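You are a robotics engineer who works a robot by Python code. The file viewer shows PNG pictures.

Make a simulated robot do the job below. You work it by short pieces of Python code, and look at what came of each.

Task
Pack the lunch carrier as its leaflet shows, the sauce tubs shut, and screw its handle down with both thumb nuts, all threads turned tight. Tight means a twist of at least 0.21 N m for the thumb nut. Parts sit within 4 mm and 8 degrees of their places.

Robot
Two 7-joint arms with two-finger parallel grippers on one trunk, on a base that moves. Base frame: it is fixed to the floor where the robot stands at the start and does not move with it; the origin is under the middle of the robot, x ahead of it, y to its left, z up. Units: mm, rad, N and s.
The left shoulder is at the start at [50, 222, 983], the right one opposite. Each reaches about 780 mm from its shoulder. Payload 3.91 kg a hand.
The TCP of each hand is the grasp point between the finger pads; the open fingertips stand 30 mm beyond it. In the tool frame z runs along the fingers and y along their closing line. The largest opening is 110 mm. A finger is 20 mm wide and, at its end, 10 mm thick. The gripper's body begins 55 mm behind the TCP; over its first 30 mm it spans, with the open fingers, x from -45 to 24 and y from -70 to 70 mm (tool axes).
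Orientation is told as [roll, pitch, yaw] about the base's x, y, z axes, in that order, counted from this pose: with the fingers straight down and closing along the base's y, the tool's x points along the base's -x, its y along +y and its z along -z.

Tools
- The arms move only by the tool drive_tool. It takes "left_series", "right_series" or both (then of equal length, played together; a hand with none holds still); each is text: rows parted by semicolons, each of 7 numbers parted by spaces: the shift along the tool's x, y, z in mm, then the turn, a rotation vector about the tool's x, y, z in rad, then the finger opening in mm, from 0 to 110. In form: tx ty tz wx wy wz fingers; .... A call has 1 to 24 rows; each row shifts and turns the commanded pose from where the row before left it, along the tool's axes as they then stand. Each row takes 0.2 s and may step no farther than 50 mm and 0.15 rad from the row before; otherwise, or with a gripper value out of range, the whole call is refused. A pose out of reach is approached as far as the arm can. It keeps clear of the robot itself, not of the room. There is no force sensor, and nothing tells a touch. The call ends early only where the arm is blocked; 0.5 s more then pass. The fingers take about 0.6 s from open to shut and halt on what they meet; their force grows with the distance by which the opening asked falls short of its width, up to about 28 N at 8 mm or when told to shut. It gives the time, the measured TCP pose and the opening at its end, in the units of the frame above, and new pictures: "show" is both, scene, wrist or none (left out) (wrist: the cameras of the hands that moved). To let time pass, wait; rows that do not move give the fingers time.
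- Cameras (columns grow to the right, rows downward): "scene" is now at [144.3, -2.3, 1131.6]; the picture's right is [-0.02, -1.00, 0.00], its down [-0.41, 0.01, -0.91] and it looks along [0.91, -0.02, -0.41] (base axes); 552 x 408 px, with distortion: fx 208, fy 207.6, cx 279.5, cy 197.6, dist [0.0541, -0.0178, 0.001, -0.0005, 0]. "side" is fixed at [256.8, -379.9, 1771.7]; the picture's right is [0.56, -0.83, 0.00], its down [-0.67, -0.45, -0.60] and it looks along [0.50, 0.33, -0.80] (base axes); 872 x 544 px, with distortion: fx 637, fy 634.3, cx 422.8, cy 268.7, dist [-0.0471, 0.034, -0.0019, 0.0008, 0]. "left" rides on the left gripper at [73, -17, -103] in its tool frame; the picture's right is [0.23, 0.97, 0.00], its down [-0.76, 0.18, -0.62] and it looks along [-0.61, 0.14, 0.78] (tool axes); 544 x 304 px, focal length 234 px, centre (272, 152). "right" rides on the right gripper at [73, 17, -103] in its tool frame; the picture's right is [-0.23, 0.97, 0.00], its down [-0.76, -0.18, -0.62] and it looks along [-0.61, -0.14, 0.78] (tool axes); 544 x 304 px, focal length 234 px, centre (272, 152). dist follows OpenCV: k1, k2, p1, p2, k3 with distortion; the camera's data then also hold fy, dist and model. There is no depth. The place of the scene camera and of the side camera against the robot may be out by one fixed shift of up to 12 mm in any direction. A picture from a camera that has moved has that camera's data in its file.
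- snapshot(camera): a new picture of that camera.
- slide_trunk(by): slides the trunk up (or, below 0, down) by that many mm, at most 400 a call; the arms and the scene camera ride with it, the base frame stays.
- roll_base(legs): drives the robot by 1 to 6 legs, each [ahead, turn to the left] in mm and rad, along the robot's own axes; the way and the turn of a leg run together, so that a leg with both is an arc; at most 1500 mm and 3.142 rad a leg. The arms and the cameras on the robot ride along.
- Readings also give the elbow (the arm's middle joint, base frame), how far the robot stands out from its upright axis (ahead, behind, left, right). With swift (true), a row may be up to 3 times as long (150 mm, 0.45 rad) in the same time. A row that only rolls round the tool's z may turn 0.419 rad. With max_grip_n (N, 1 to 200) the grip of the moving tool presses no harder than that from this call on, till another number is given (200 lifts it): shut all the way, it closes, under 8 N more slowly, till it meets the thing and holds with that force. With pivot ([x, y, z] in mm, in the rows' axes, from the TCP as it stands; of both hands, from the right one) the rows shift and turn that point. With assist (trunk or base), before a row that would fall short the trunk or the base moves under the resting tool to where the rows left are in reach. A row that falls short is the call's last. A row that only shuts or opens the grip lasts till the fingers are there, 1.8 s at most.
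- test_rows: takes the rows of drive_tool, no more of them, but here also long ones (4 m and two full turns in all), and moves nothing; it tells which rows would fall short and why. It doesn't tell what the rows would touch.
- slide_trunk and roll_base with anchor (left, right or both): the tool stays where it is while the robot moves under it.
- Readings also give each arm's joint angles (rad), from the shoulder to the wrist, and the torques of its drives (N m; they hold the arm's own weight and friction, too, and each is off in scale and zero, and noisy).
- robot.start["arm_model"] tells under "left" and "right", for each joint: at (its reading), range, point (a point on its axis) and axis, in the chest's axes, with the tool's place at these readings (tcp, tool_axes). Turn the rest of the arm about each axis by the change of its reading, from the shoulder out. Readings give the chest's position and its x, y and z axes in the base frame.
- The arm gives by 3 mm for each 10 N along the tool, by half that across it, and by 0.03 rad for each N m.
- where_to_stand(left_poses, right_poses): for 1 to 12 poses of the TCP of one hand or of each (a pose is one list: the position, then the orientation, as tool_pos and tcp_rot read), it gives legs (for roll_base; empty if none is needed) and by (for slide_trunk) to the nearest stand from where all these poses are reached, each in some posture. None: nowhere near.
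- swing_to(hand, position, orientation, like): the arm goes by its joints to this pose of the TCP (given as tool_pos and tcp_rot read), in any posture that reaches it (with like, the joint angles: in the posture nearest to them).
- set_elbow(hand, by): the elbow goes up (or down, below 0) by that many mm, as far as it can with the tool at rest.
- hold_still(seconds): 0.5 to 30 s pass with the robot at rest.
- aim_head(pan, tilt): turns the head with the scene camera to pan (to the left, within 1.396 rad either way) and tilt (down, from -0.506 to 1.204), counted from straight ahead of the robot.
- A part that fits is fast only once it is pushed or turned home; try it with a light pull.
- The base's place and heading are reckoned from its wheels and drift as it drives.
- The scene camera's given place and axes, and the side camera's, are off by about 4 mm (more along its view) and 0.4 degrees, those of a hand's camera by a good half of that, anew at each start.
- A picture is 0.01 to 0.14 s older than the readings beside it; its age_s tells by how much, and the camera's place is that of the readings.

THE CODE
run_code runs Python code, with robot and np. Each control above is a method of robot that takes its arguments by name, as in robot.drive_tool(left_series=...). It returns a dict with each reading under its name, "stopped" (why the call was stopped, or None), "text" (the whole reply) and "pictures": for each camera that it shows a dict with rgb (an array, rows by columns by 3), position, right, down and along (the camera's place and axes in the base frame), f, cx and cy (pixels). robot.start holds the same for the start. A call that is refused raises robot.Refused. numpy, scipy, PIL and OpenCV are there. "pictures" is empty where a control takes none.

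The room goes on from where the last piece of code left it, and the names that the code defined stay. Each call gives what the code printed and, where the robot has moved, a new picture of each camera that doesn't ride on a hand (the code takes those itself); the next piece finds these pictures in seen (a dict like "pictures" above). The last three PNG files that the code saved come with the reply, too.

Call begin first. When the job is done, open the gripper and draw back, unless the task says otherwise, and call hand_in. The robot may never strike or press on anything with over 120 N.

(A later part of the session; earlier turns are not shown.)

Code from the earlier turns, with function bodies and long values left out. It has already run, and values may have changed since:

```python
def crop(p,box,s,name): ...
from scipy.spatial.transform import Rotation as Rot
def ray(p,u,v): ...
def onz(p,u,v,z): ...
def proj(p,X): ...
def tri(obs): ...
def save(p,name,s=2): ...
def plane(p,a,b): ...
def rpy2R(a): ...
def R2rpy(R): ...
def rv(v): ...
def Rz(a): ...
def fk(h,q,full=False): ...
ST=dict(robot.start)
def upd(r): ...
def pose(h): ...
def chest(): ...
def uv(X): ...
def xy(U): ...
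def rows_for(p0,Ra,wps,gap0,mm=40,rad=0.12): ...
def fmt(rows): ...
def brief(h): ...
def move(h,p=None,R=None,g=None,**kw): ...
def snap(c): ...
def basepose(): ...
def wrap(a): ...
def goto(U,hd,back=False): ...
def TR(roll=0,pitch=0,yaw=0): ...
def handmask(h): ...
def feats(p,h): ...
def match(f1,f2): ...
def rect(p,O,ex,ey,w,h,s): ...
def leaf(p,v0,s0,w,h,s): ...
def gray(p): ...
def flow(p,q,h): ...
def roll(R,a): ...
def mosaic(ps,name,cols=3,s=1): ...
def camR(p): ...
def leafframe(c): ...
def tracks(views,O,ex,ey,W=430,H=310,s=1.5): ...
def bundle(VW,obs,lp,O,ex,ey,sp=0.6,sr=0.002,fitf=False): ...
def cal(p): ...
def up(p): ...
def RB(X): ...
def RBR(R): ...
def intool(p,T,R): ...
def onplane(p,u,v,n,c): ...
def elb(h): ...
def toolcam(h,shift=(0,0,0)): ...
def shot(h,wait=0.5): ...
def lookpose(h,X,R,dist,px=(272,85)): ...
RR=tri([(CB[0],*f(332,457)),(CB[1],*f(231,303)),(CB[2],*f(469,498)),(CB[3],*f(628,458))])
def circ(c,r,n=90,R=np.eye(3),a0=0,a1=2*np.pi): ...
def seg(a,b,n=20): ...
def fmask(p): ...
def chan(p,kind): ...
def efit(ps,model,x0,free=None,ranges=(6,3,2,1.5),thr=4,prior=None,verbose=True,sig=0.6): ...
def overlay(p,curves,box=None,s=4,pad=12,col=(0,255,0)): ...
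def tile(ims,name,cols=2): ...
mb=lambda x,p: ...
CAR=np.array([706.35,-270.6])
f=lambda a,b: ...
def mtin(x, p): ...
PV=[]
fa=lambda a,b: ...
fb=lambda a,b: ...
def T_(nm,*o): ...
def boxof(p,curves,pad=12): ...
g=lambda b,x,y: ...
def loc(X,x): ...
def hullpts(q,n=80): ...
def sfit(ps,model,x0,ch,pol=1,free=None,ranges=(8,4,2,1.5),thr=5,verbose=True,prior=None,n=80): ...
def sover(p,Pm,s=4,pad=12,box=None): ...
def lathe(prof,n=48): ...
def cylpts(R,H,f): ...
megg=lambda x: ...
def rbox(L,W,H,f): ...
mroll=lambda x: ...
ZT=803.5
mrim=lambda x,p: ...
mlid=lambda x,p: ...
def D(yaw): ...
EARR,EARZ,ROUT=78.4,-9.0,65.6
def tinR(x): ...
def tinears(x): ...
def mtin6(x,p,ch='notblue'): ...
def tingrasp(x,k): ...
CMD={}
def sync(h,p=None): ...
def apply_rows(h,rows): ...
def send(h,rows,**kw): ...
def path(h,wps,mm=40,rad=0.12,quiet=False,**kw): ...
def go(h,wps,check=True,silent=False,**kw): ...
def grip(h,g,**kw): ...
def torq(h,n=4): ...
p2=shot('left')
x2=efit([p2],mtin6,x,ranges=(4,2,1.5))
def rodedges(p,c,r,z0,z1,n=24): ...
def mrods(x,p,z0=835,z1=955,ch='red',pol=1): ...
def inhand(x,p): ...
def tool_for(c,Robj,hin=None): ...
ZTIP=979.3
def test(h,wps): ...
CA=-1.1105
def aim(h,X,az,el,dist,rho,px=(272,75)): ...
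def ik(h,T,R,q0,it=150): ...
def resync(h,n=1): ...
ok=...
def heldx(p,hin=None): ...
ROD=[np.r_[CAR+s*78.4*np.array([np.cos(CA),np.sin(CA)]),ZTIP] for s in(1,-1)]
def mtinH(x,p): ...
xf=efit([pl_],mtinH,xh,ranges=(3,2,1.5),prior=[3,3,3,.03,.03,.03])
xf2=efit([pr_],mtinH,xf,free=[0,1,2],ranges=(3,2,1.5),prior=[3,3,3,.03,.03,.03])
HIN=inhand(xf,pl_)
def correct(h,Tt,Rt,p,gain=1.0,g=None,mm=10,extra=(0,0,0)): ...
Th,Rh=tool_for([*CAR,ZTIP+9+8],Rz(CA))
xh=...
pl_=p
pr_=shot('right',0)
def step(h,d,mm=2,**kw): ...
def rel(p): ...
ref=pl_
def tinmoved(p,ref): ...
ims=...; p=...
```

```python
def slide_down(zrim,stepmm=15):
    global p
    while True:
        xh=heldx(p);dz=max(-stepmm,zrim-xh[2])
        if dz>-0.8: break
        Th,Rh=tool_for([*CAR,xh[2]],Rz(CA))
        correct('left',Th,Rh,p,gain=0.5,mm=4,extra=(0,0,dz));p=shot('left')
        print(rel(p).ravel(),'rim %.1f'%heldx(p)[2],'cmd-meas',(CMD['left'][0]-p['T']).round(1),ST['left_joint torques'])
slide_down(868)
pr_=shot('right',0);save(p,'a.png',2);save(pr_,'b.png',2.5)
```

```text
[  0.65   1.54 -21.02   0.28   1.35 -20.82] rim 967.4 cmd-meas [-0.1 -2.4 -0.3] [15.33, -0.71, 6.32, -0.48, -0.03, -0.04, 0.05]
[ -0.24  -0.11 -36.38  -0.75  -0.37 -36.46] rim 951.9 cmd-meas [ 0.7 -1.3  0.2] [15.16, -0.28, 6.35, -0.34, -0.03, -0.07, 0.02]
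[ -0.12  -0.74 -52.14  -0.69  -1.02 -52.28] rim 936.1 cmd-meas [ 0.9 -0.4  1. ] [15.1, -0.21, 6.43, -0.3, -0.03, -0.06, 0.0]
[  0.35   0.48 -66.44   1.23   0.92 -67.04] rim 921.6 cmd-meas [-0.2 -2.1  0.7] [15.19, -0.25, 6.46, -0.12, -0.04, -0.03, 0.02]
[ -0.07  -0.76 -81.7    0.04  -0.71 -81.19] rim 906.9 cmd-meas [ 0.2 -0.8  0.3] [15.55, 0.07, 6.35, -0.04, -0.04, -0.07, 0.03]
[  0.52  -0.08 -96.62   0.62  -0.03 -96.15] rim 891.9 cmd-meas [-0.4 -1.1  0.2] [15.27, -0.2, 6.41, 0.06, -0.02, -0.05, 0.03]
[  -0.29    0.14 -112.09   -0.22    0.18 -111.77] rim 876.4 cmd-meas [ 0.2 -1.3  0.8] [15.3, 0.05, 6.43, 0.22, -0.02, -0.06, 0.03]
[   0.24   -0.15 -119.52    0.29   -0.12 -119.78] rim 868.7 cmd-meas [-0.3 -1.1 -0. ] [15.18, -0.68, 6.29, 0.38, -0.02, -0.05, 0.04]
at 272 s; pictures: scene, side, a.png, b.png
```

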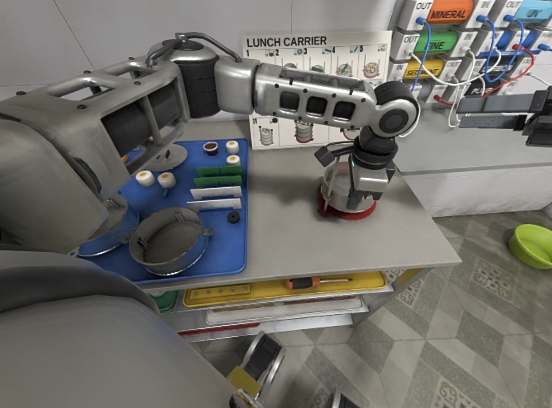

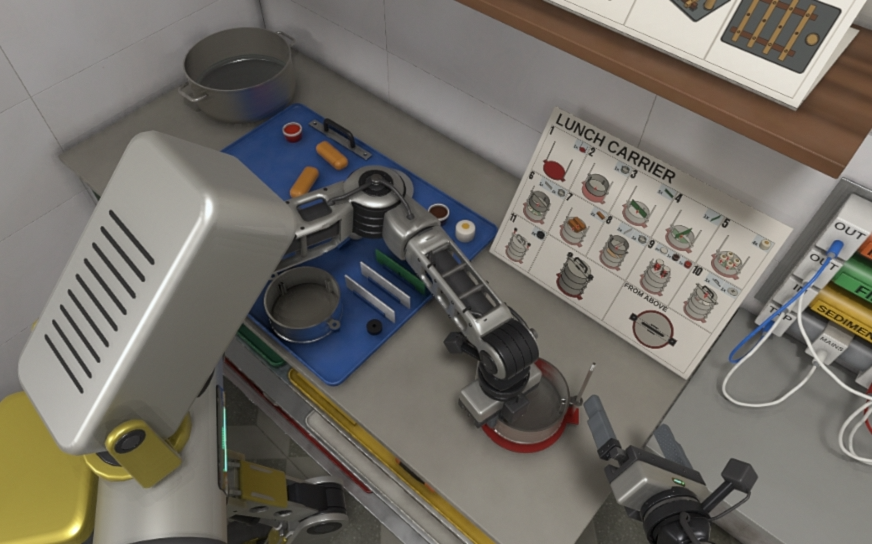

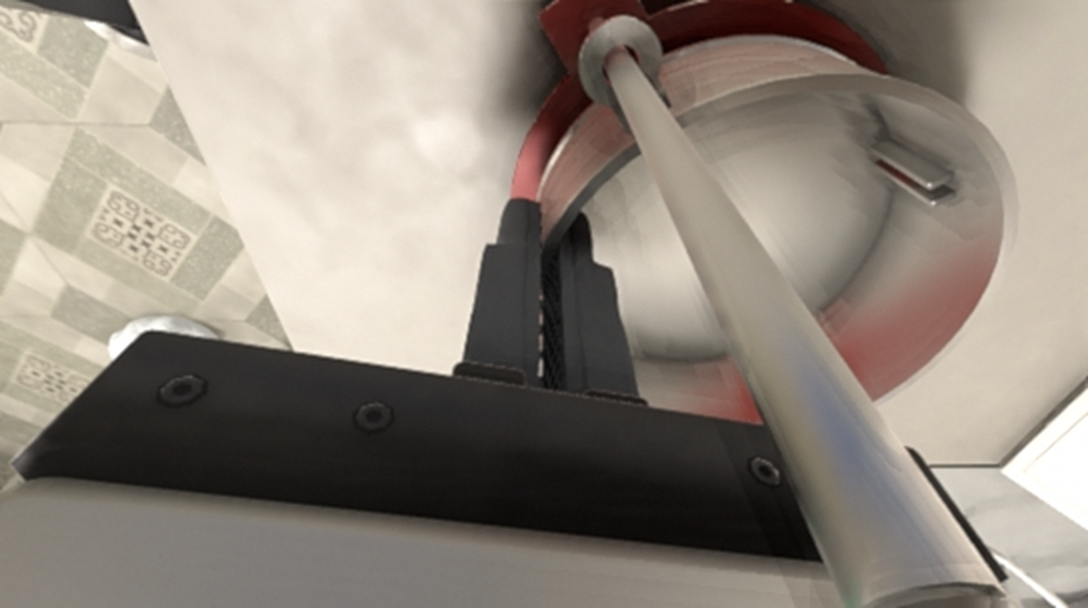

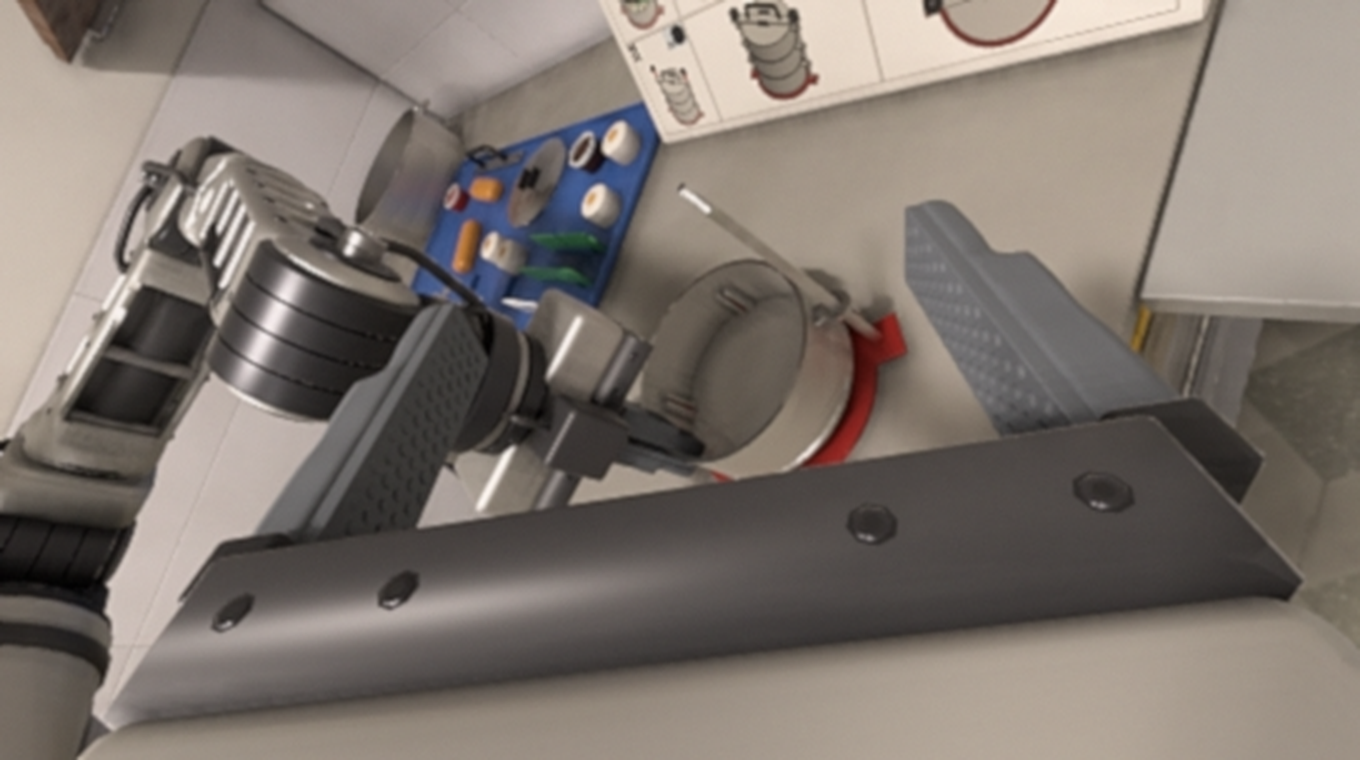

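```python
TN=np.array([0.15,0.3,0.12,0.12,0.025,0.03,0.025])
def jac(h):
    Tf,Rf,pts,axs=fk(h,ST[h+'_joint angles'],True);c0,cR=chest();return cR@np.cross(axs,Tf-pts).T/1000,cR@axs.T
def force(h,dt):
    """outer force on the tool (base axes) from a change of the drive torques"""
    Jv,Jw=jac(h);w=1/np.array([0.15,0.3,0.12,0.12,0.1,0.1,0.1]);return np.linalg.lstsq(Jv.T*w[:,None],-np.array(dt)*w,rcond=None)[0]
def touch_down(h,maxmm,st=1.5,fmax=3,cb=None,n=2):
    global p
    t0=torq(h,3);gone=0
    while gone<maxmm-1e-6:
        step(h,[0,0,-st],mm=st);gone+=st;t=torq(h,n);F=force(h,t-t0);p=shot(h,0)
        print('z %.1f cmd %.1f'%(p['T'][2],CMD[h][0][2]),'F',F.round(1),cb(p) if cb else '')
        if F[2]>fmax: return True
    return False
touch_down('left',13,cb=lambda p:'rim %.1f'%heldx(p)[2])
pr_=shot('right',0);crop(pr_,(240,90,380,200),8,'a.png')
```

```text
z 871.4 cmd 871.5 F [ 0.4  0.1 -0.2] rim 867.0
z 870.0 cmd 870.0 F [ 0.2 -0.2 -0.1] rim 865.7
z 867.2 cmd 868.5 F [0.4 0.4 0.8] rim 862.9
z 866.1 cmd 867.0 F [ 0.2  0.  -0.1] rim 861.7
z 864.8 cmd 865.5 F [ 0.2  0.  -0.2] rim 860.4
z 863.5 cmd 864.0 F [-0.  -0.1  0.4] rim 859.2
z 862.8 cmd 862.5 F [ 0.4 -0.1  3.1] rim 858.7
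at 284 s; pictures: scene, side, a.png
```

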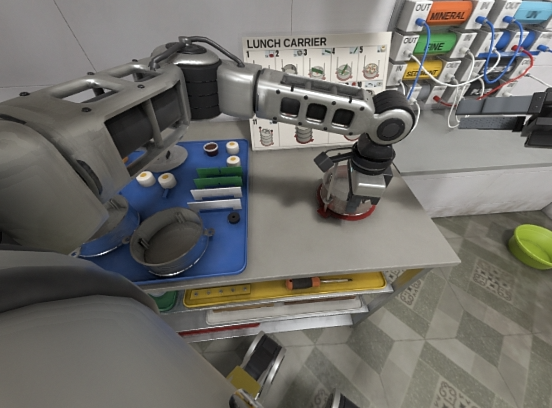

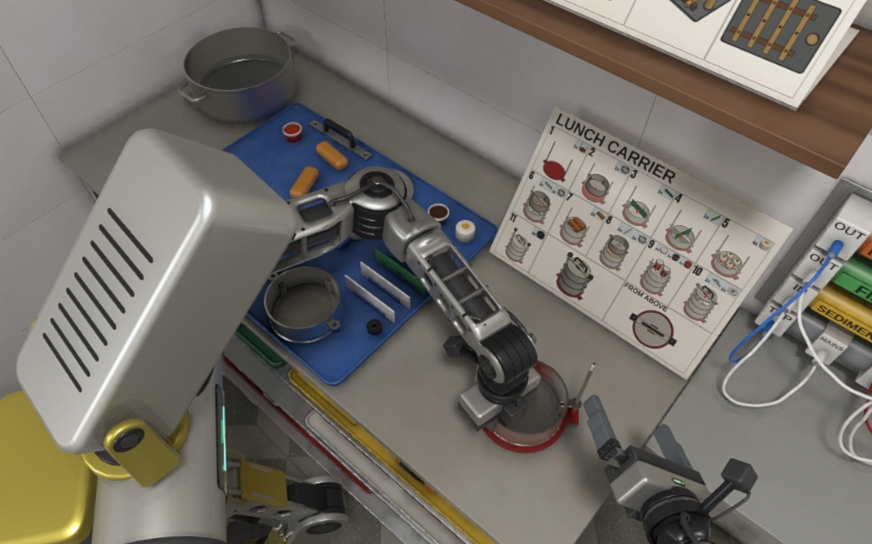

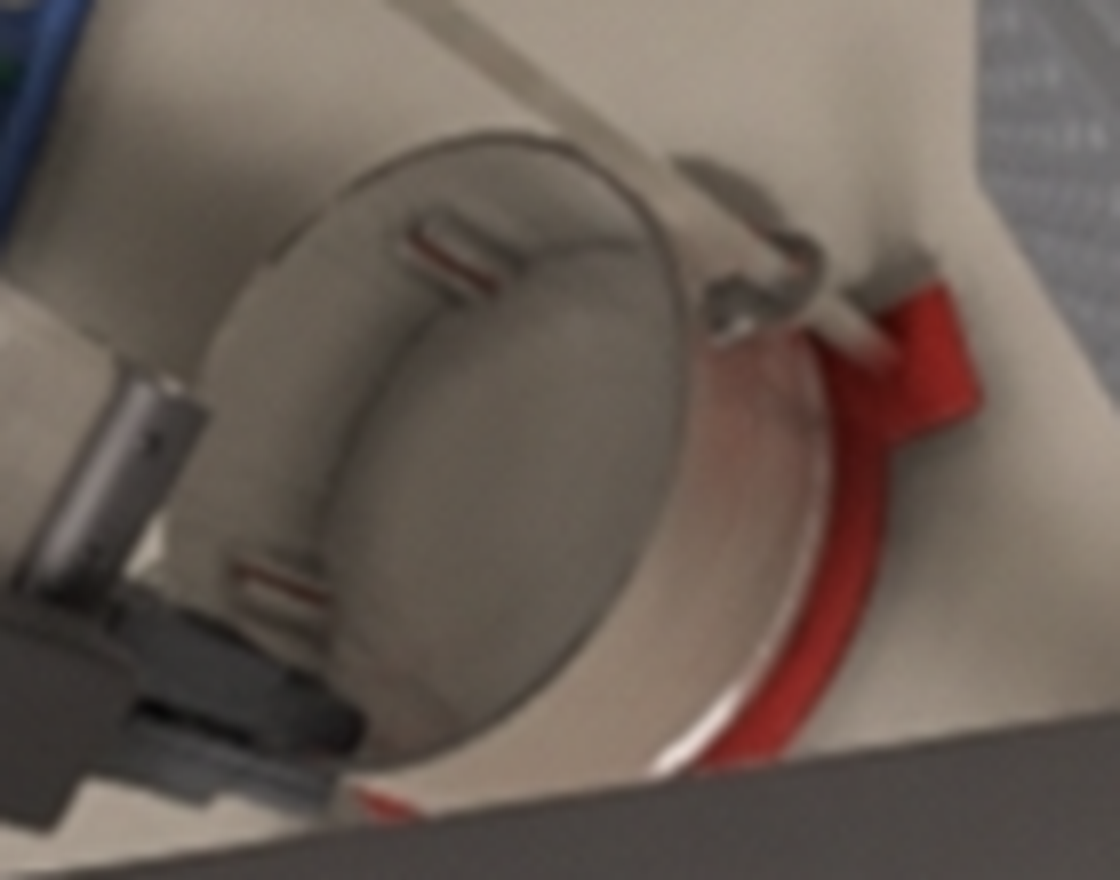

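```python
step('left',[0,0,0.5]);grip('left',24)
go('left',[(CMD['left'][0]+[0,0,40],None,None,10),(np.r_[CMD['left'][0][:2],1030],None,None,25)])
def Dc(a): return D(CA+a)
def CL(x,y,z): return np.r_[CAR+Rz(CA)[:2,:2]@[x,y],z]
IV=[]
for a in (-0.2,1.35,-1.4):
    Rr=Dc(a);T=lookpose('left',[*CAR,845],Rr,290,(272,60));T[2]=1025
    go('left',[(T,Rr,110)]);IV.append(shot('left'))
# lower views, fingers closed inside the ring of the rods
mosaic([p['rgb'][:150,190:370] for p in IV],'a.png',2,5)
```

```text
gap 24.4 
l xyz [ 646.3 -247.8 1030. ] err [-1.5  1.4  0. ] [-1.  0.  0.] gap 24.4 q [ 1.75  0.41 -1.48  1.56  1.74 -1.74  0.  ] elb [ 718.  124. 1170.] 
l xyz [ 698.  -259.5 1024.2] err [-1.7  1.6 -0.8] [2. 1. 4.] gap 109.8 q [ 1.74  0.41 -1.51  1.38  1.7  -1.73  0.44] elb [ 720.  122. 1165.] 
l xyz [ 695.4 -275.9 1024.9] err [-1.3  1.2 -0.1] [-0. -4.  1.] gap 109.8 q [ 1.77  0.35 -1.56  1.3   1.72 -1.7   1.97] elb [ 713.  107. 1173.] 
l xyz [ 712.8 -258.9 1024.5] err [-0.   2.  -0.5] [-1. -2.  2.] gap 109.8 q [ 1.7   0.42 -1.46  1.34  1.65 -1.75 -0.8 ] elb [ 721.  121. 1160.]
at 298 s; pictures: scene, side, a.png
```

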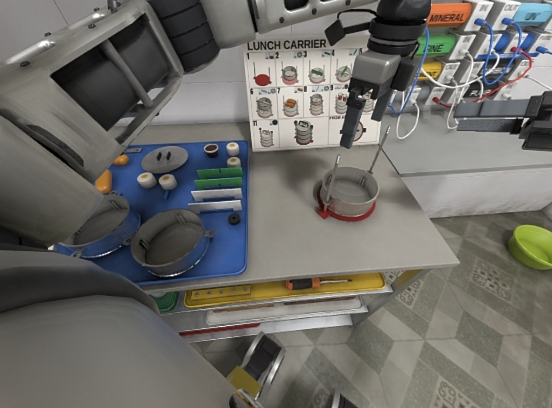

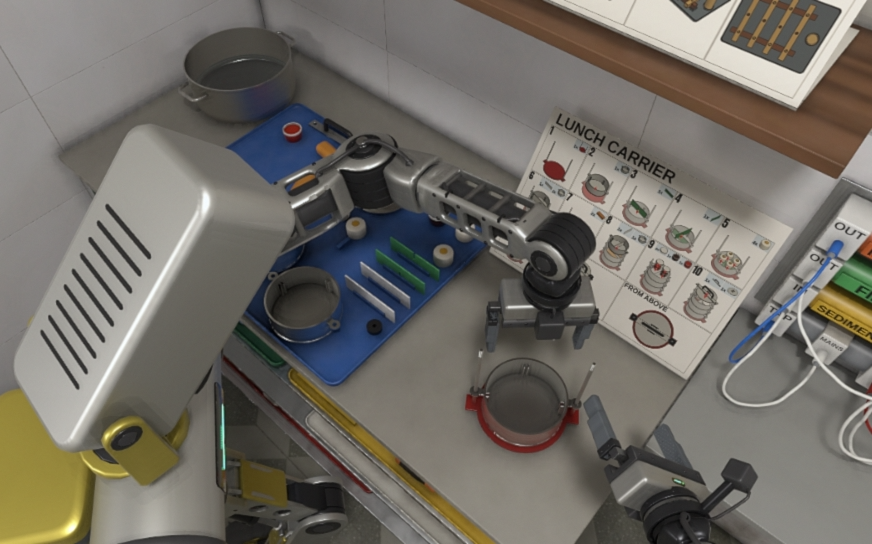

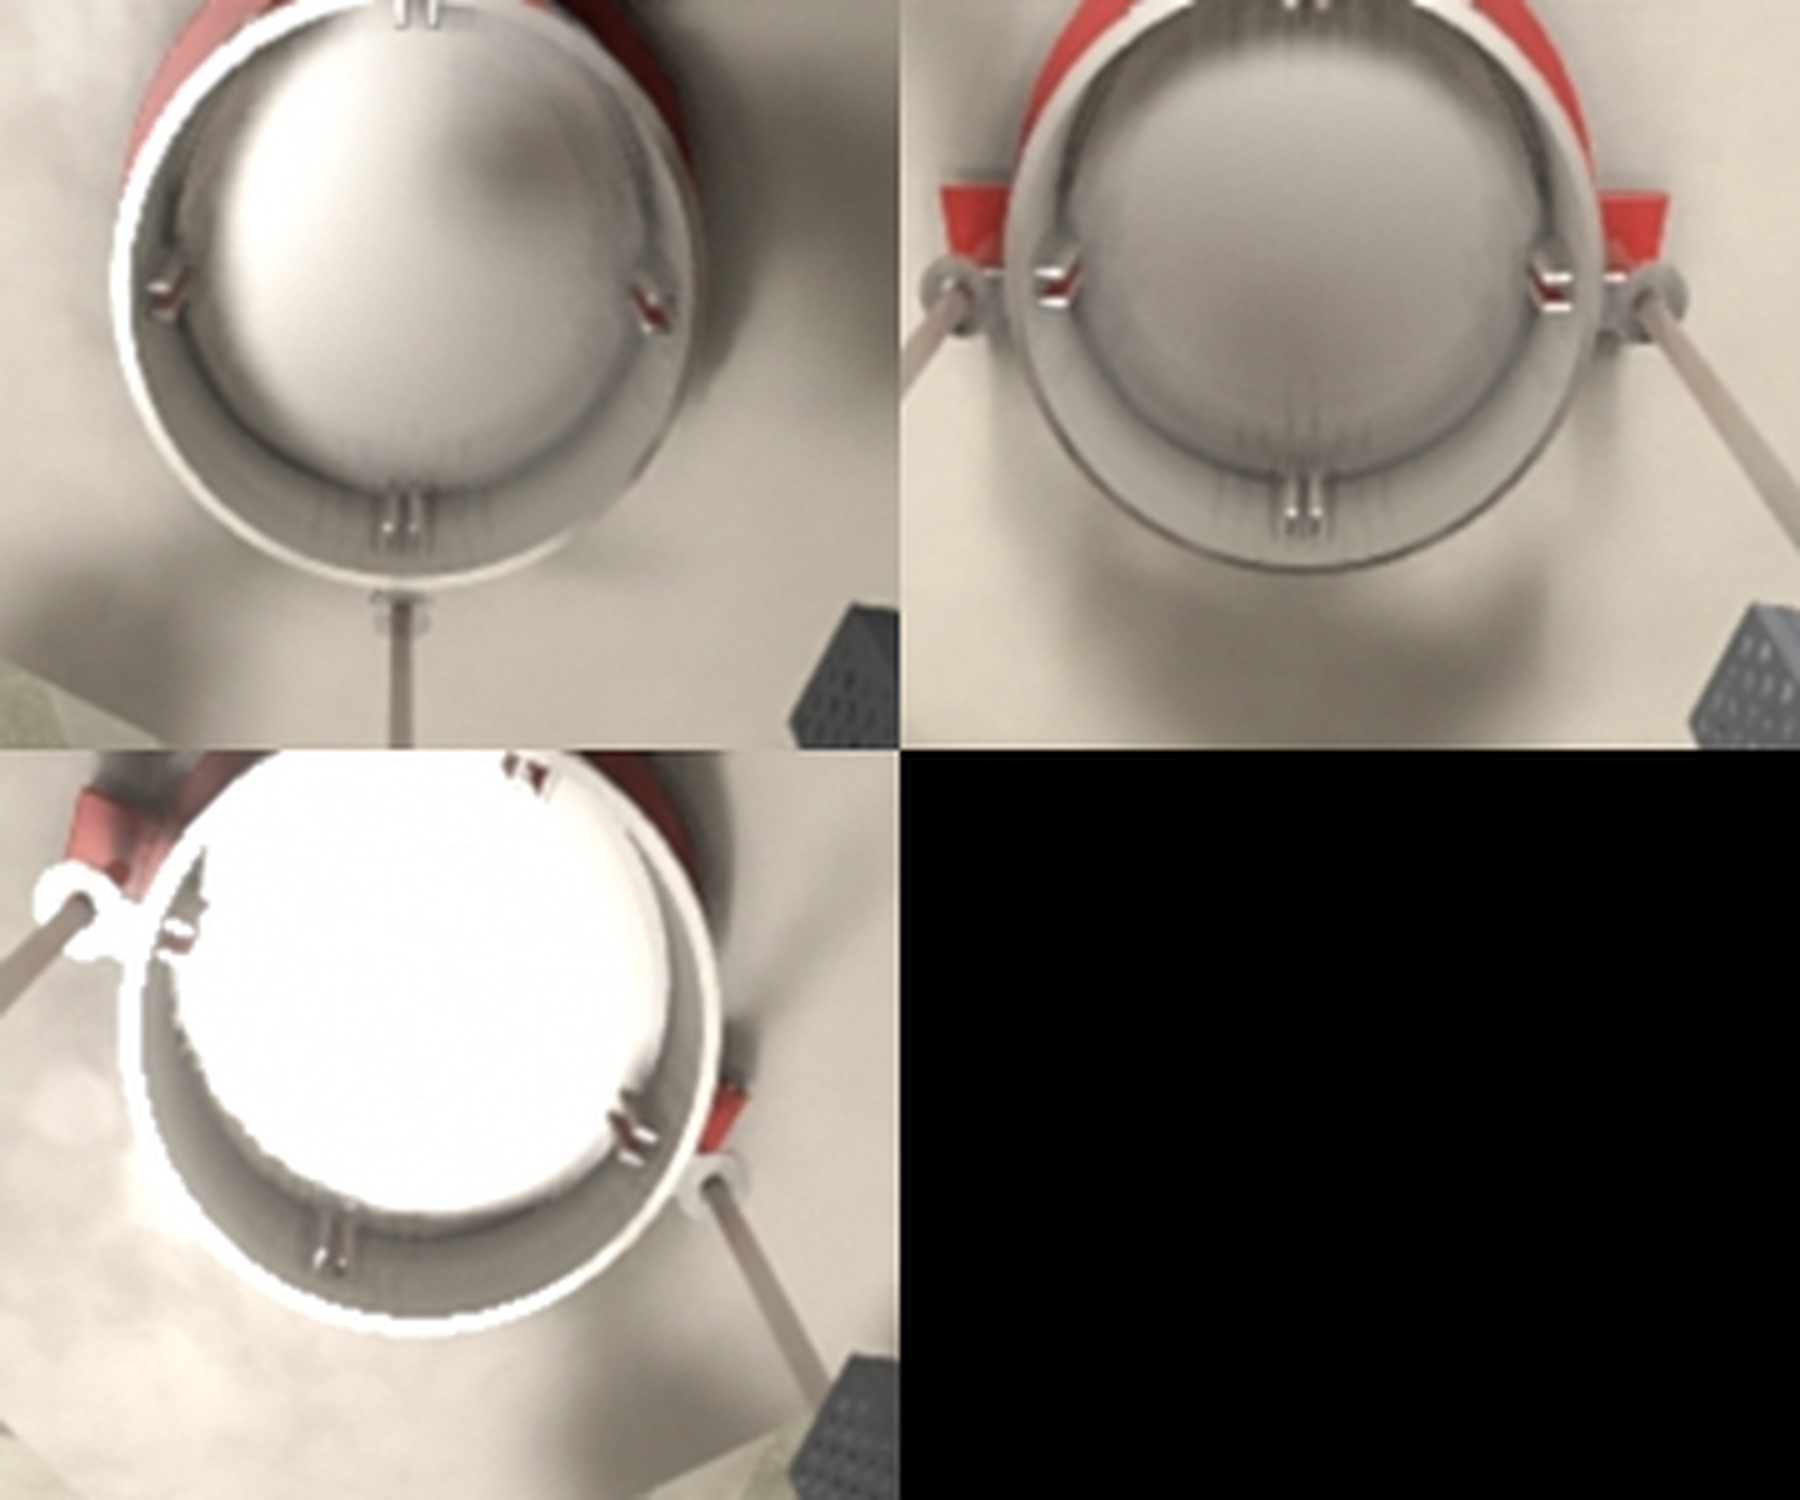

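```python
def toC(X): X=np.array(X,float);return np.r_[Rz(-CA)[:2,:2]@(X[:2]-CAR),X[2]]
f=lambda a,b:(a/5-0.5+190,b/5-0.5)
for nm,o in [('+X',[(0,402,533),(1,155,288),(2,635,395)]),('-X',[(0,417,12),(1,655,298),(2,176,193)]),('+Y',[(0,652,313),(1,403,528),(2,528,18)]),('-Y',[(0,164,302),(2,333,515)])]:
    X,e=tri([(IV[i],*f(a,b)) for i,a,b in o]);print(nm,toC(X),e)
def mrim2(x,p): return [(*circ(x[:3],x[3],140),'gray',0),(*circ(x[:3],x[4],140),'gray',0)]
x=efit(IV,mrim2,[*CAR,859,65.5,62],ranges=(1.5,1.2,1));print(toC(x[:3]))
def mbase(x,p): return [(*circ([x[0],x[1],x[2]],73.3,120),'red',1)]
x=efit(IV,mbase,[*CAR,806],free=[0,1],ranges=(2,1.5),thr=15);print(toC(x))
def slots(z=840.5,w=2.0):
    out=[]
    for k in range(4):
        R=Rz(k*np.pi/2)
        for s in(-1,1): out.append(seg(CL(*(R@[56,s*w,0])[:2],z),CL(*(R@[62,s*w,0])[:2],z),4))
    return out
tile([overlay(p,mrim2([*CAR,859,65.5,62],p)+slots()+[circ([*CAR,811],62,60)],s=6) for p in IV[:2]]+[overlay(p2,[circ([x2[0],x2[1],z],62,100) for z in(805,809)]+[circ([x2[0],x2[1],x2[2]],62,100)],s=3.2)],'a.png')
```

```text
+X [ 58.64  -0.91 839.95] [0.3, 0.1, 0.2]
-X [-58.8   -0.45 841.08] [0.6, 0.3, 0.2]
+Y [ -0.55  58.81 840.58] [2.3, 1.4, 1.5]
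-Y [  0.18 -58.19 843.39] [0.7, 0.7]
fit [706.123, -271.033, 856.496, 66.43, 62.733] n 660 med|r| 0.24 inl 0.92
[  0.29  -0.4  856.5 ]
fit [705.134, -271.488, 806.0] n 26 med|r| 0.11 inl 0.88
[  0.25  -1.48 806.  ]
at 298 s; pictures: a.png
```

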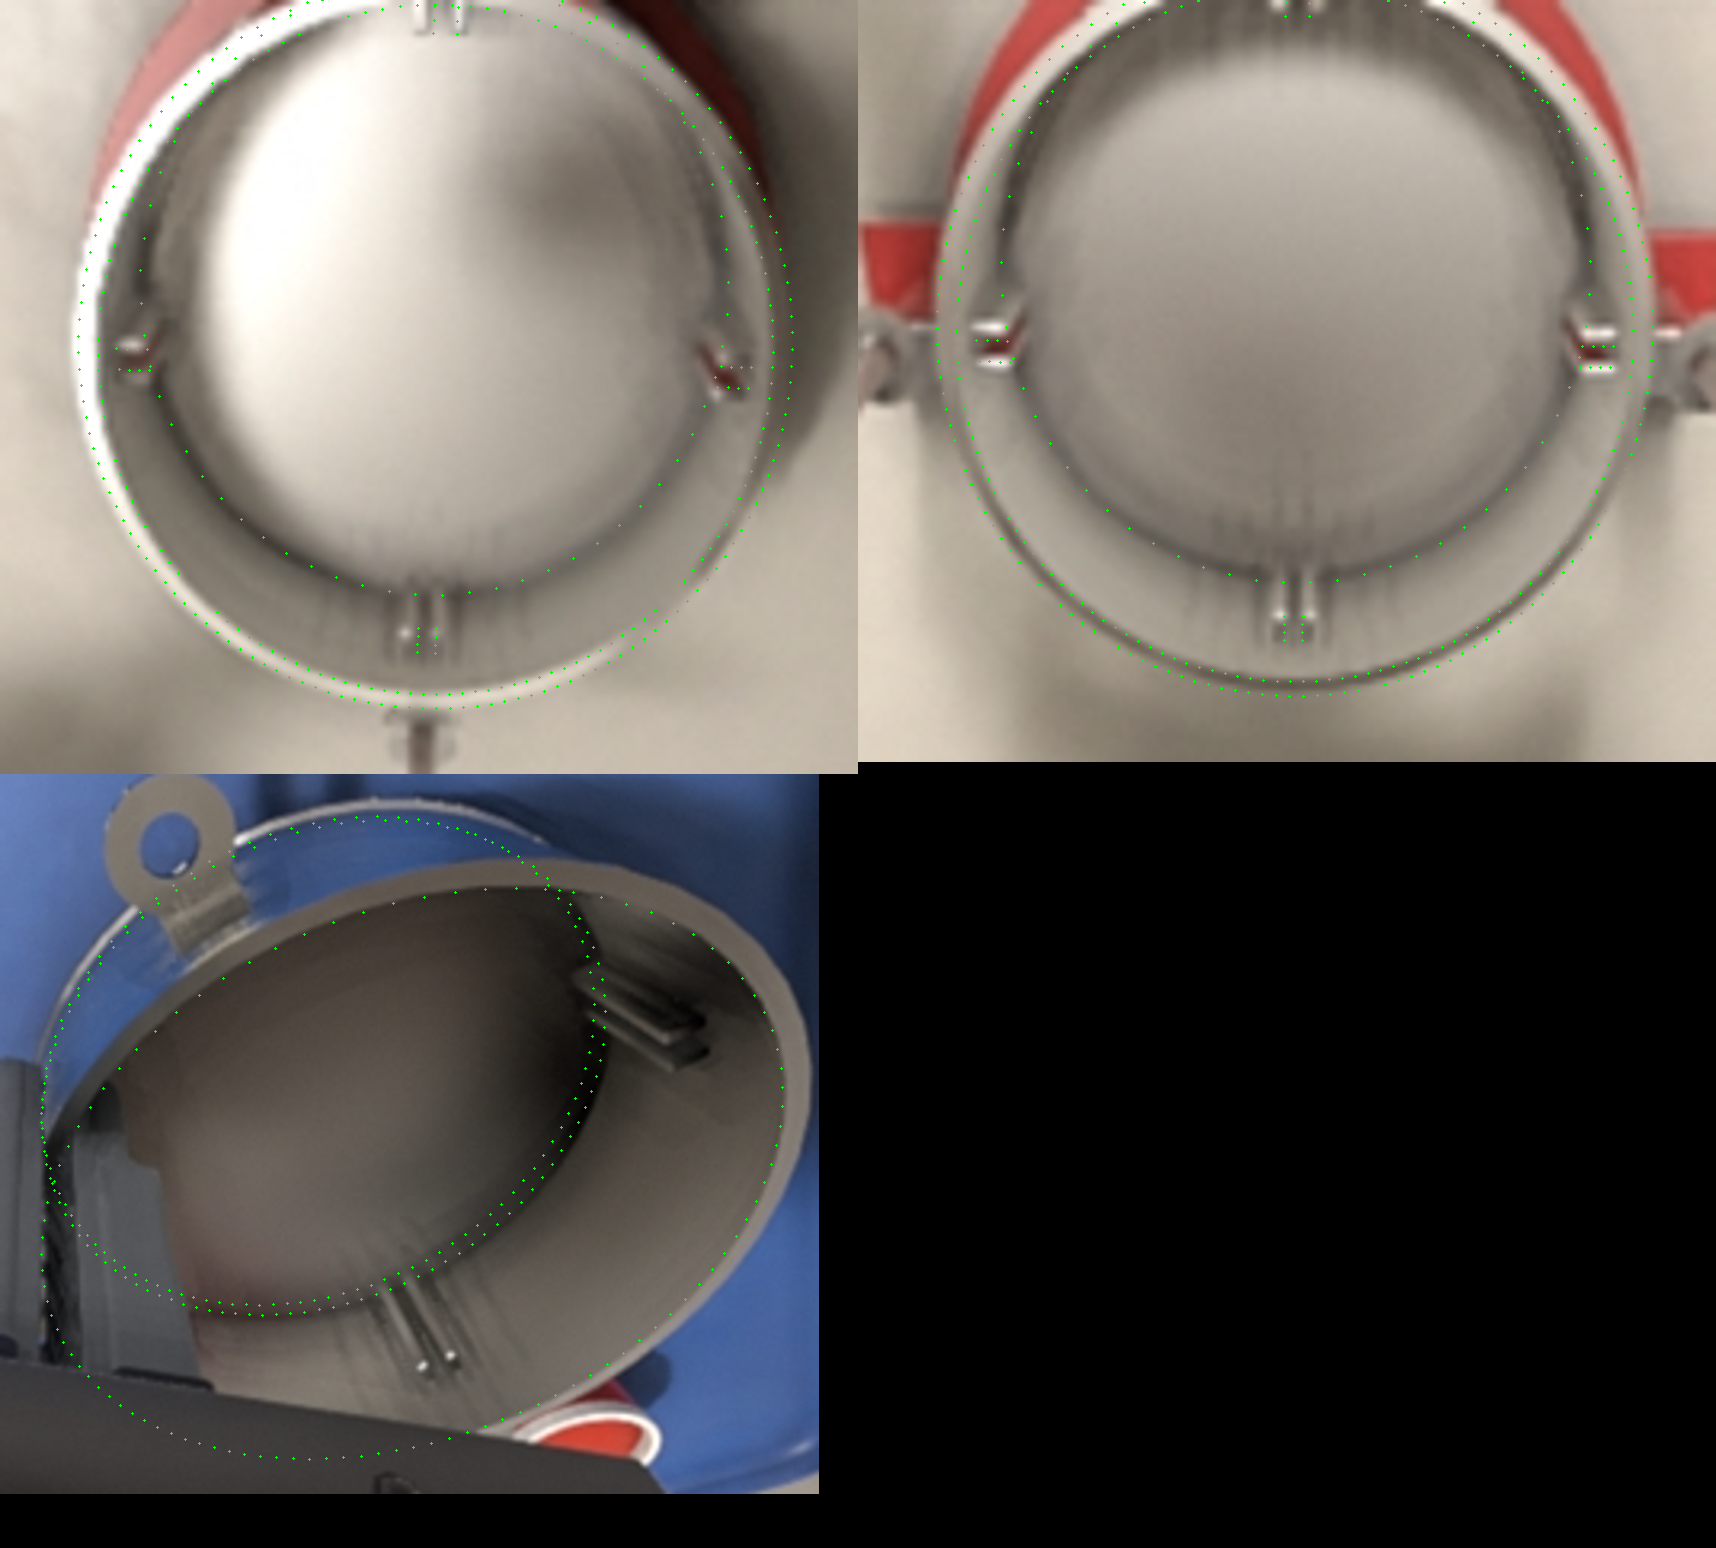

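```python
HS=[]
for a in (0.0,0.7,1.4):
    go('left',[(CL(10,10,1020),Dc(a),16)],silent=True);pl_=shot('left');pr_=shot('right',0);HS.append(intool(pr_,pl_['T'],pl_['R']))
mosaic([p['rgb'][0:200,0:200] for p in HS],'a.png',3,3.2)
```

```text
at 306 s; pictures: scene, side, a.png
```

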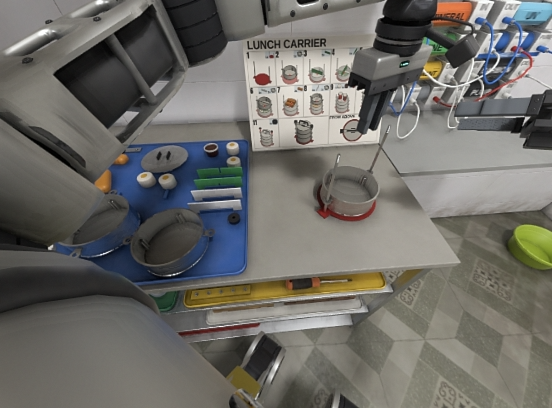

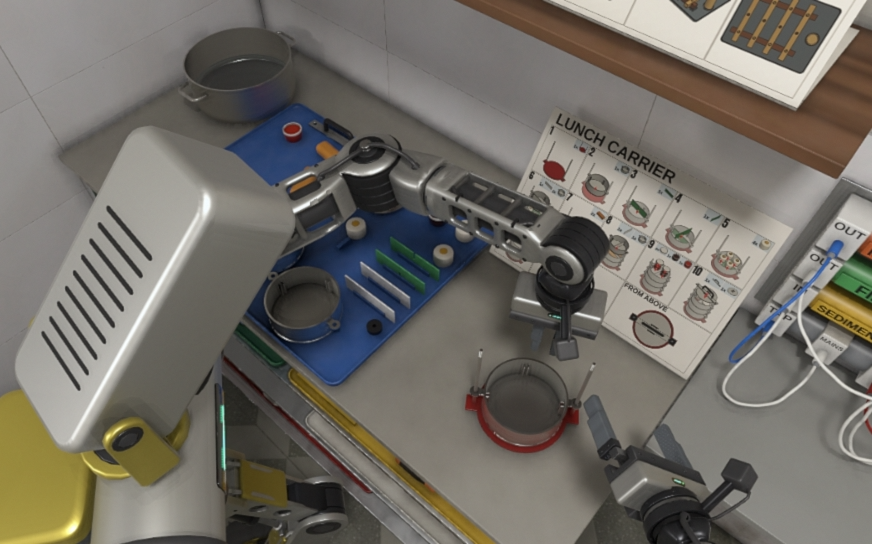

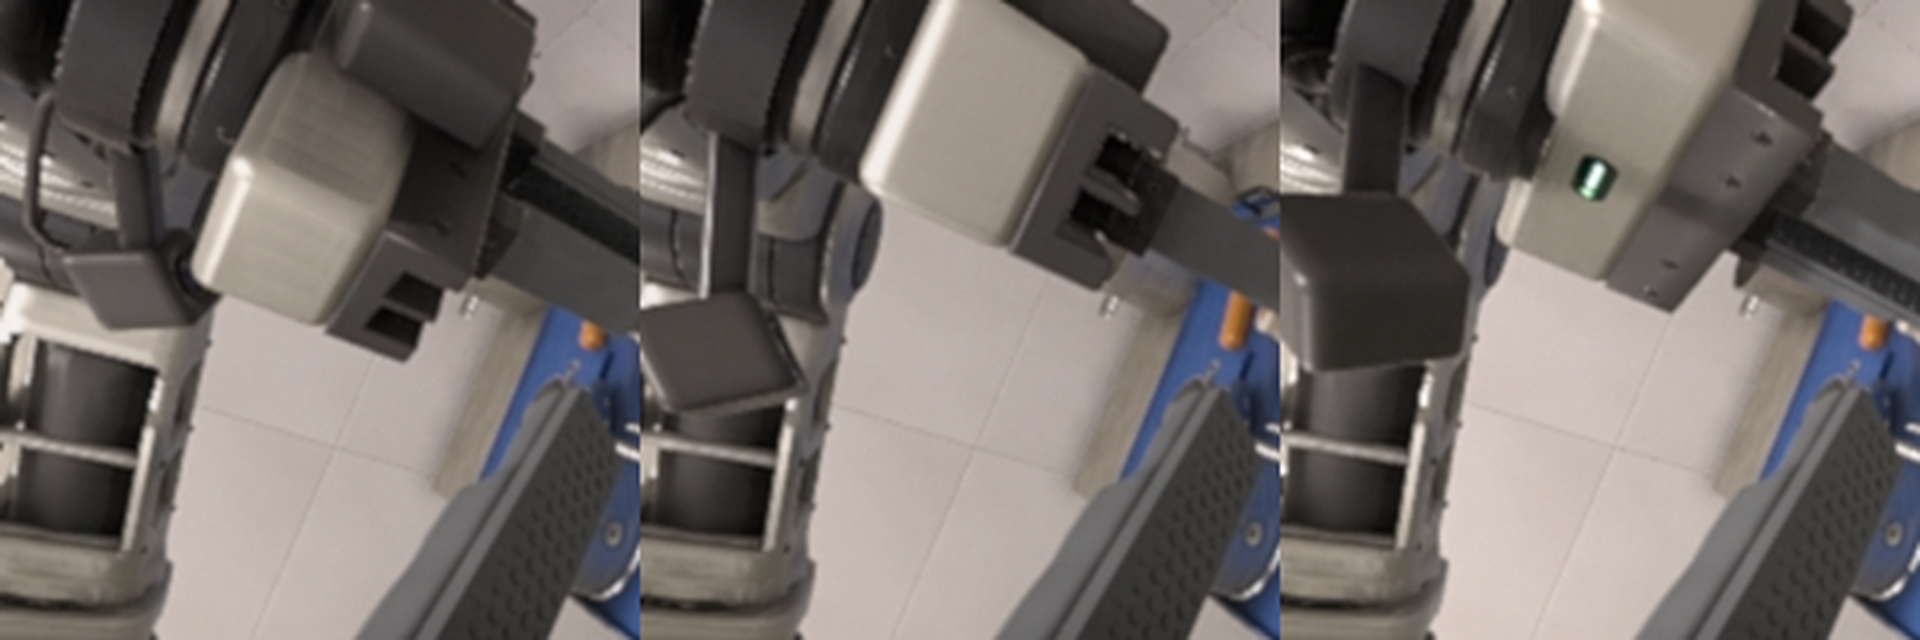

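```python
f=lambda a,b:(a%640/3.2-0.5,b/3.2-0.5)
print([h['position'] for h in HS])
print('stalk root',tri([(HS[0],*f(133,150)),(HS[1],*f(733,140)),(HS[2],*f(1376,82))]))
print('stalk end',tri([(HS[0],*f(143,248)),(HS[1],*f(728,292)),(HS[2],*f(1370,195))]))
print('cube',tri([(HS[0],*f(130,288)),(HS[1],*f(715,350)),(HS[2],*f(1365,280))]))
for nm,a in [('stalk low root',(757,145)),('stalk low end',(752,288)),('ring low edge',(772,148)),('ring hi edge',(690,105)),('cube inner low',(757,292)),('cube lowest',(806,385)),('cube outer',(680,420)),('body top corner',(862,180))]:
    print(nm,[onplane(HS[1],*f(*a),[0,1,0],y) for y in(-8,-30)])
```

```text
[array([-177.33, -194.43,  -91.51]), array([ -12.  , -263.16,  -90.36]), array([ 161.32, -207.  ,  -92.03])]
stalk root (array([  34.16,  -13.29, -123.85]), [2.2, 2.5, 1.8])
stalk end (array([  63.95,  -20.76, -115.58]), [0.8, 0.5, 1.2])
cube (array([  79.93,  -22.28, -113.34]), [2.2, 2.3, 2.1])
stalk low root [array([  31.43,   -8.  , -121.36]), array([  27.68,  -30.  , -118.69])]
stalk low end [array([  64.53,   -8.  , -113.03]), array([  57.93,  -30.  , -111.08])]
ring low edge [array([  30.61,   -8.  , -118.97]), array([  26.94,  -30.  , -116.51])]
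ring hi edge [array([  29.41,   -8.  , -133.01]), array([  25.84,  -30.  , -129.34])]
cube inner low [array([  65.06,   -8.  , -111.97]), array([  58.42,  -30.  , -110.11])]
cube lowest [array([ 84.61,  -8.  , -96.91]), array([ 76.28, -30.  , -96.35])]
cube outer [array([ 103.25,   -8.  , -115.64]), array([  93.32,  -30.  , -113.46])]
body top corner [array([  28.58,   -8.  , -102.74]), array([  25.08,  -30.  , -101.67])]
at 306 s; pictures: none, as the robot has not moved
```

```python
def boxpts(L,W,H): return np.array([(a*L/2,b*W/2,c*H) for a in(1,-1) for b in(1,-1) for c in(0,1)],float)
mdiv=lambda x:boxpts(*x[4:7])@Rz(x[3]).T+x[:3]
xg1=sfit([PV[6],PV[7],PV[8]],mdiv,[851,42,ZT,1.46,120.5,3,35],'green',ranges=(3,2,1.5))
xg2=sfit([PV[6],PV[7],PV[8]],mdiv,[811.2,46.3,ZT,1.46,120.5,3,35],'green',ranges=(3,2,1.5))
def divgrasp(x,shift):
    R=D(x[3]-np.pi);return np.r_[x[:2],0]+shift*R[:,0],R
G,Rg=divgrasp(xg1,29)
go('left',[(CL(-20,30,1040),Dc(0),18),(xy([800,60,1030]),Rg,18),(G+[0,0,940],Rg,18),(G+[0,0,880],Rg,18,20)])
p=shot('left');x=sfit([p],mdiv,xg1,'green',free=[0,1,3],ranges=(3,2,1.5));print(p['T']-CMD['left'][0])
tile([sover(p,mdiv(x),box=(170,0,400,200),s=5)],'a.png')
```

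```text
sfit [850.775, 42.298, 804.931, 1.457, 120.196, 2.549, 34.355] n 201 med|r| 0.13 inl 0.86
sfit [810.865, 47.219, 806.041, 1.45, 119.875, 2.63, 33.755] n 173 med|r| 0.13 inl 0.82
l xyz [852.9  72.  881.2] err [-1.2  0.9  1.2] [-1. -2. -0.] gap 17.6 q [ 1.38  1.46 -1.5   1.77  1.52 -1.45 -0.6 ] elb [ 654.  407. 1106.] 
sfit [850.939, 42.988, 804.931, 1.457, 120.196, 2.549, 34.355] n 60 med|r| 0.12 inl 0.98
[-2.06  2.13 -0.85]
at 312 s; pictures: scene, side, a.png
```

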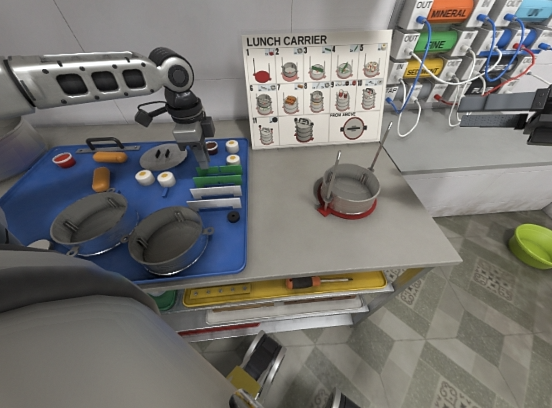

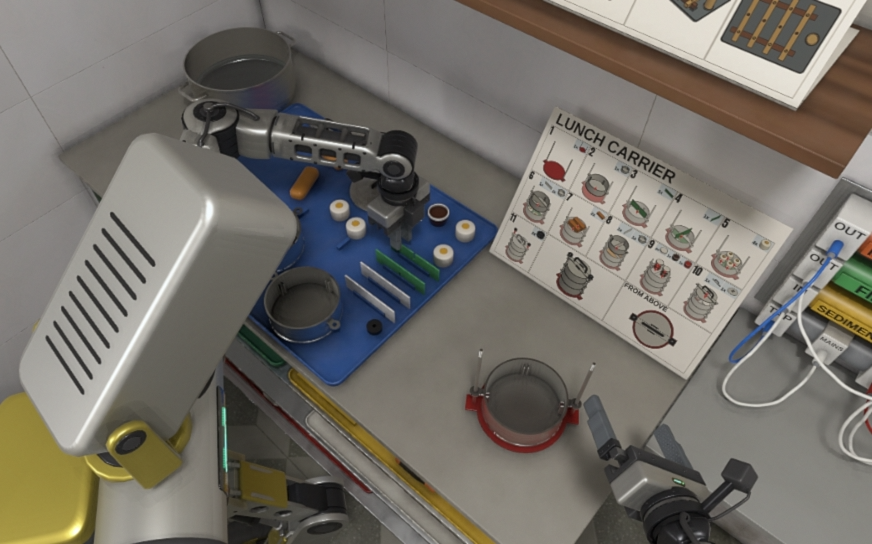

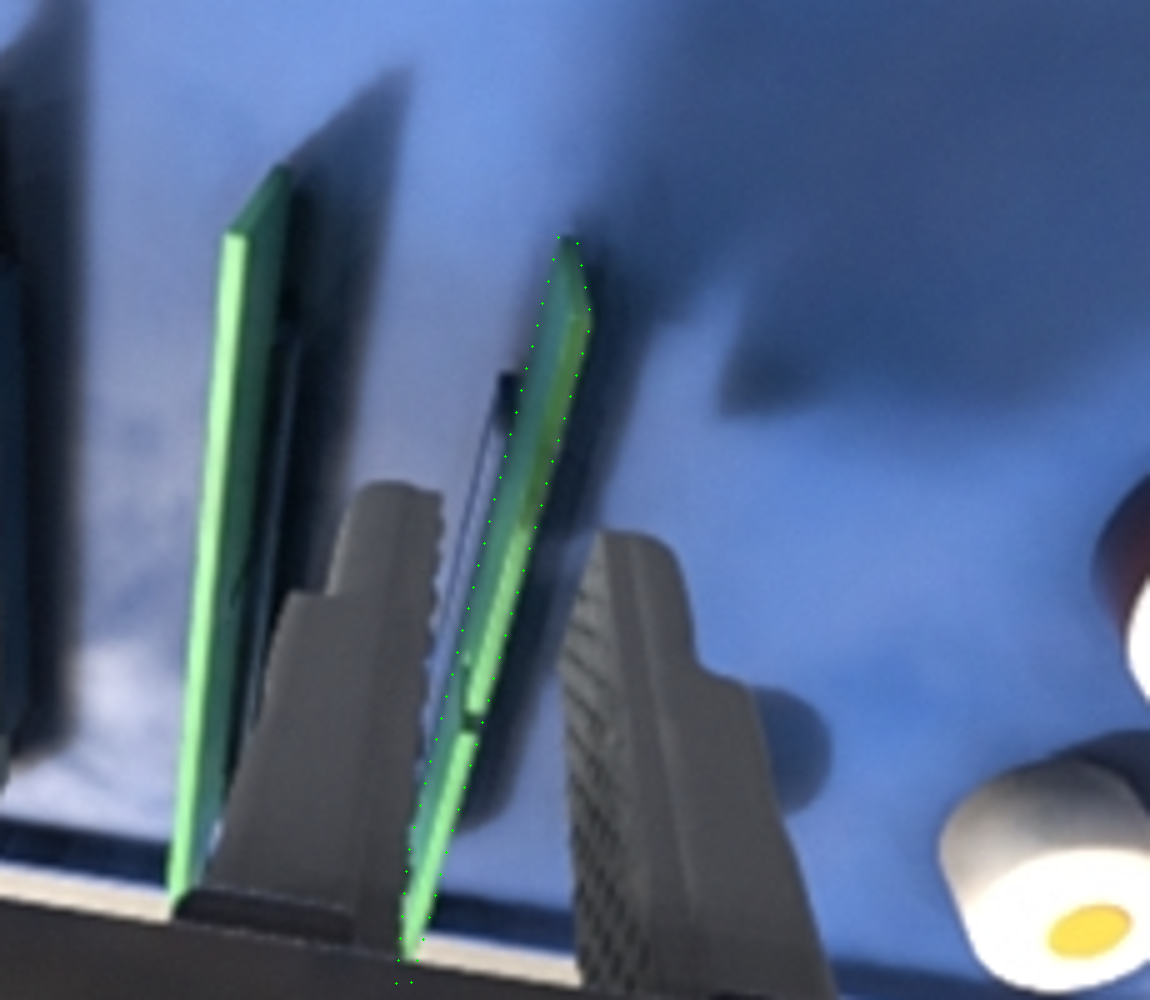

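```python
def settle(h,Tt,Rt,p=None,n=2,tol=0.6,g=None,mm=10,verbose=True):
    p=p or shot(h)
    for i in range(n+1):
        e=np.array(Tt)-p['T'];w=Rot.from_matrix(Rt@p['R'].T).as_rotvec()
        if (np.linalg.norm(e)<tol and np.linalg.norm(w)<0.004) or i==n: break
        correct(h,Tt,Rt,p,gain=1 if i==0 else 0.7,g=g,mm=mm);p=shot(h)
    if verbose: print('settled, lacks',e.round(2),(w*1000).round(1))
    return p
G,Rg=divgrasp(x,29)
p=settle('left',G+[0,0,852.5],Rg,p)
x=sfit([p],mdiv,x,'green',free=[0,1],ranges=(3,2,1.5));print('in tool',p['R'].T@(x[:3]-p['T']))
t0=torq('left',2);grip('left',0);print(force('left',torq('left',2)-t0));pc=shot('left',0)
step('left',[0,0,14],mm=5);print(force('left',torq('left',2)-t0));step('left',[0,0,40],mm=15)
p=shot('left')
def tview(p): return intool(p,p['T'],p['R'])
mdivT=lambda x:(boxpts(120.2,2.6,34.5)*[1,1,-1])@rv(x[3:6]).T+x[:3]   # in the tool frame: x[:3] = middle of the bottom edge
xd=sfit([tview(p)],mdivT,[-29,0,47.5,0,0,0],'green',ranges=(3,2,1.5),prior=[2,1,1,.02,.02,.005],n=160)
tile([sover(tview(q),mdivT(xd),box=(220,30,340,200),s=6) for q in(pc,p)],'a.png')
```

```text
settled, lacks [-0.57  0.3  -0.46] [ 0.4 -6.3 -0.8]
sfit [851.226, 42.199, 804.931, 1.457, 120.196, 2.549, 34.355] n 46 med|r| 0.12 inl 0.93
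in tool [-29.46   0.05  48.07]
gap 1.5 
[0.03 0.08 0.45]
[-0.41  0.48  0.7 ]
sfit [-29.364, 0.051, 47.472, -0.009, 0.001, -0.001] n 47 med|r| 0.05 inl 1.00
at 321 s; pictures: scene, side, a.png
```

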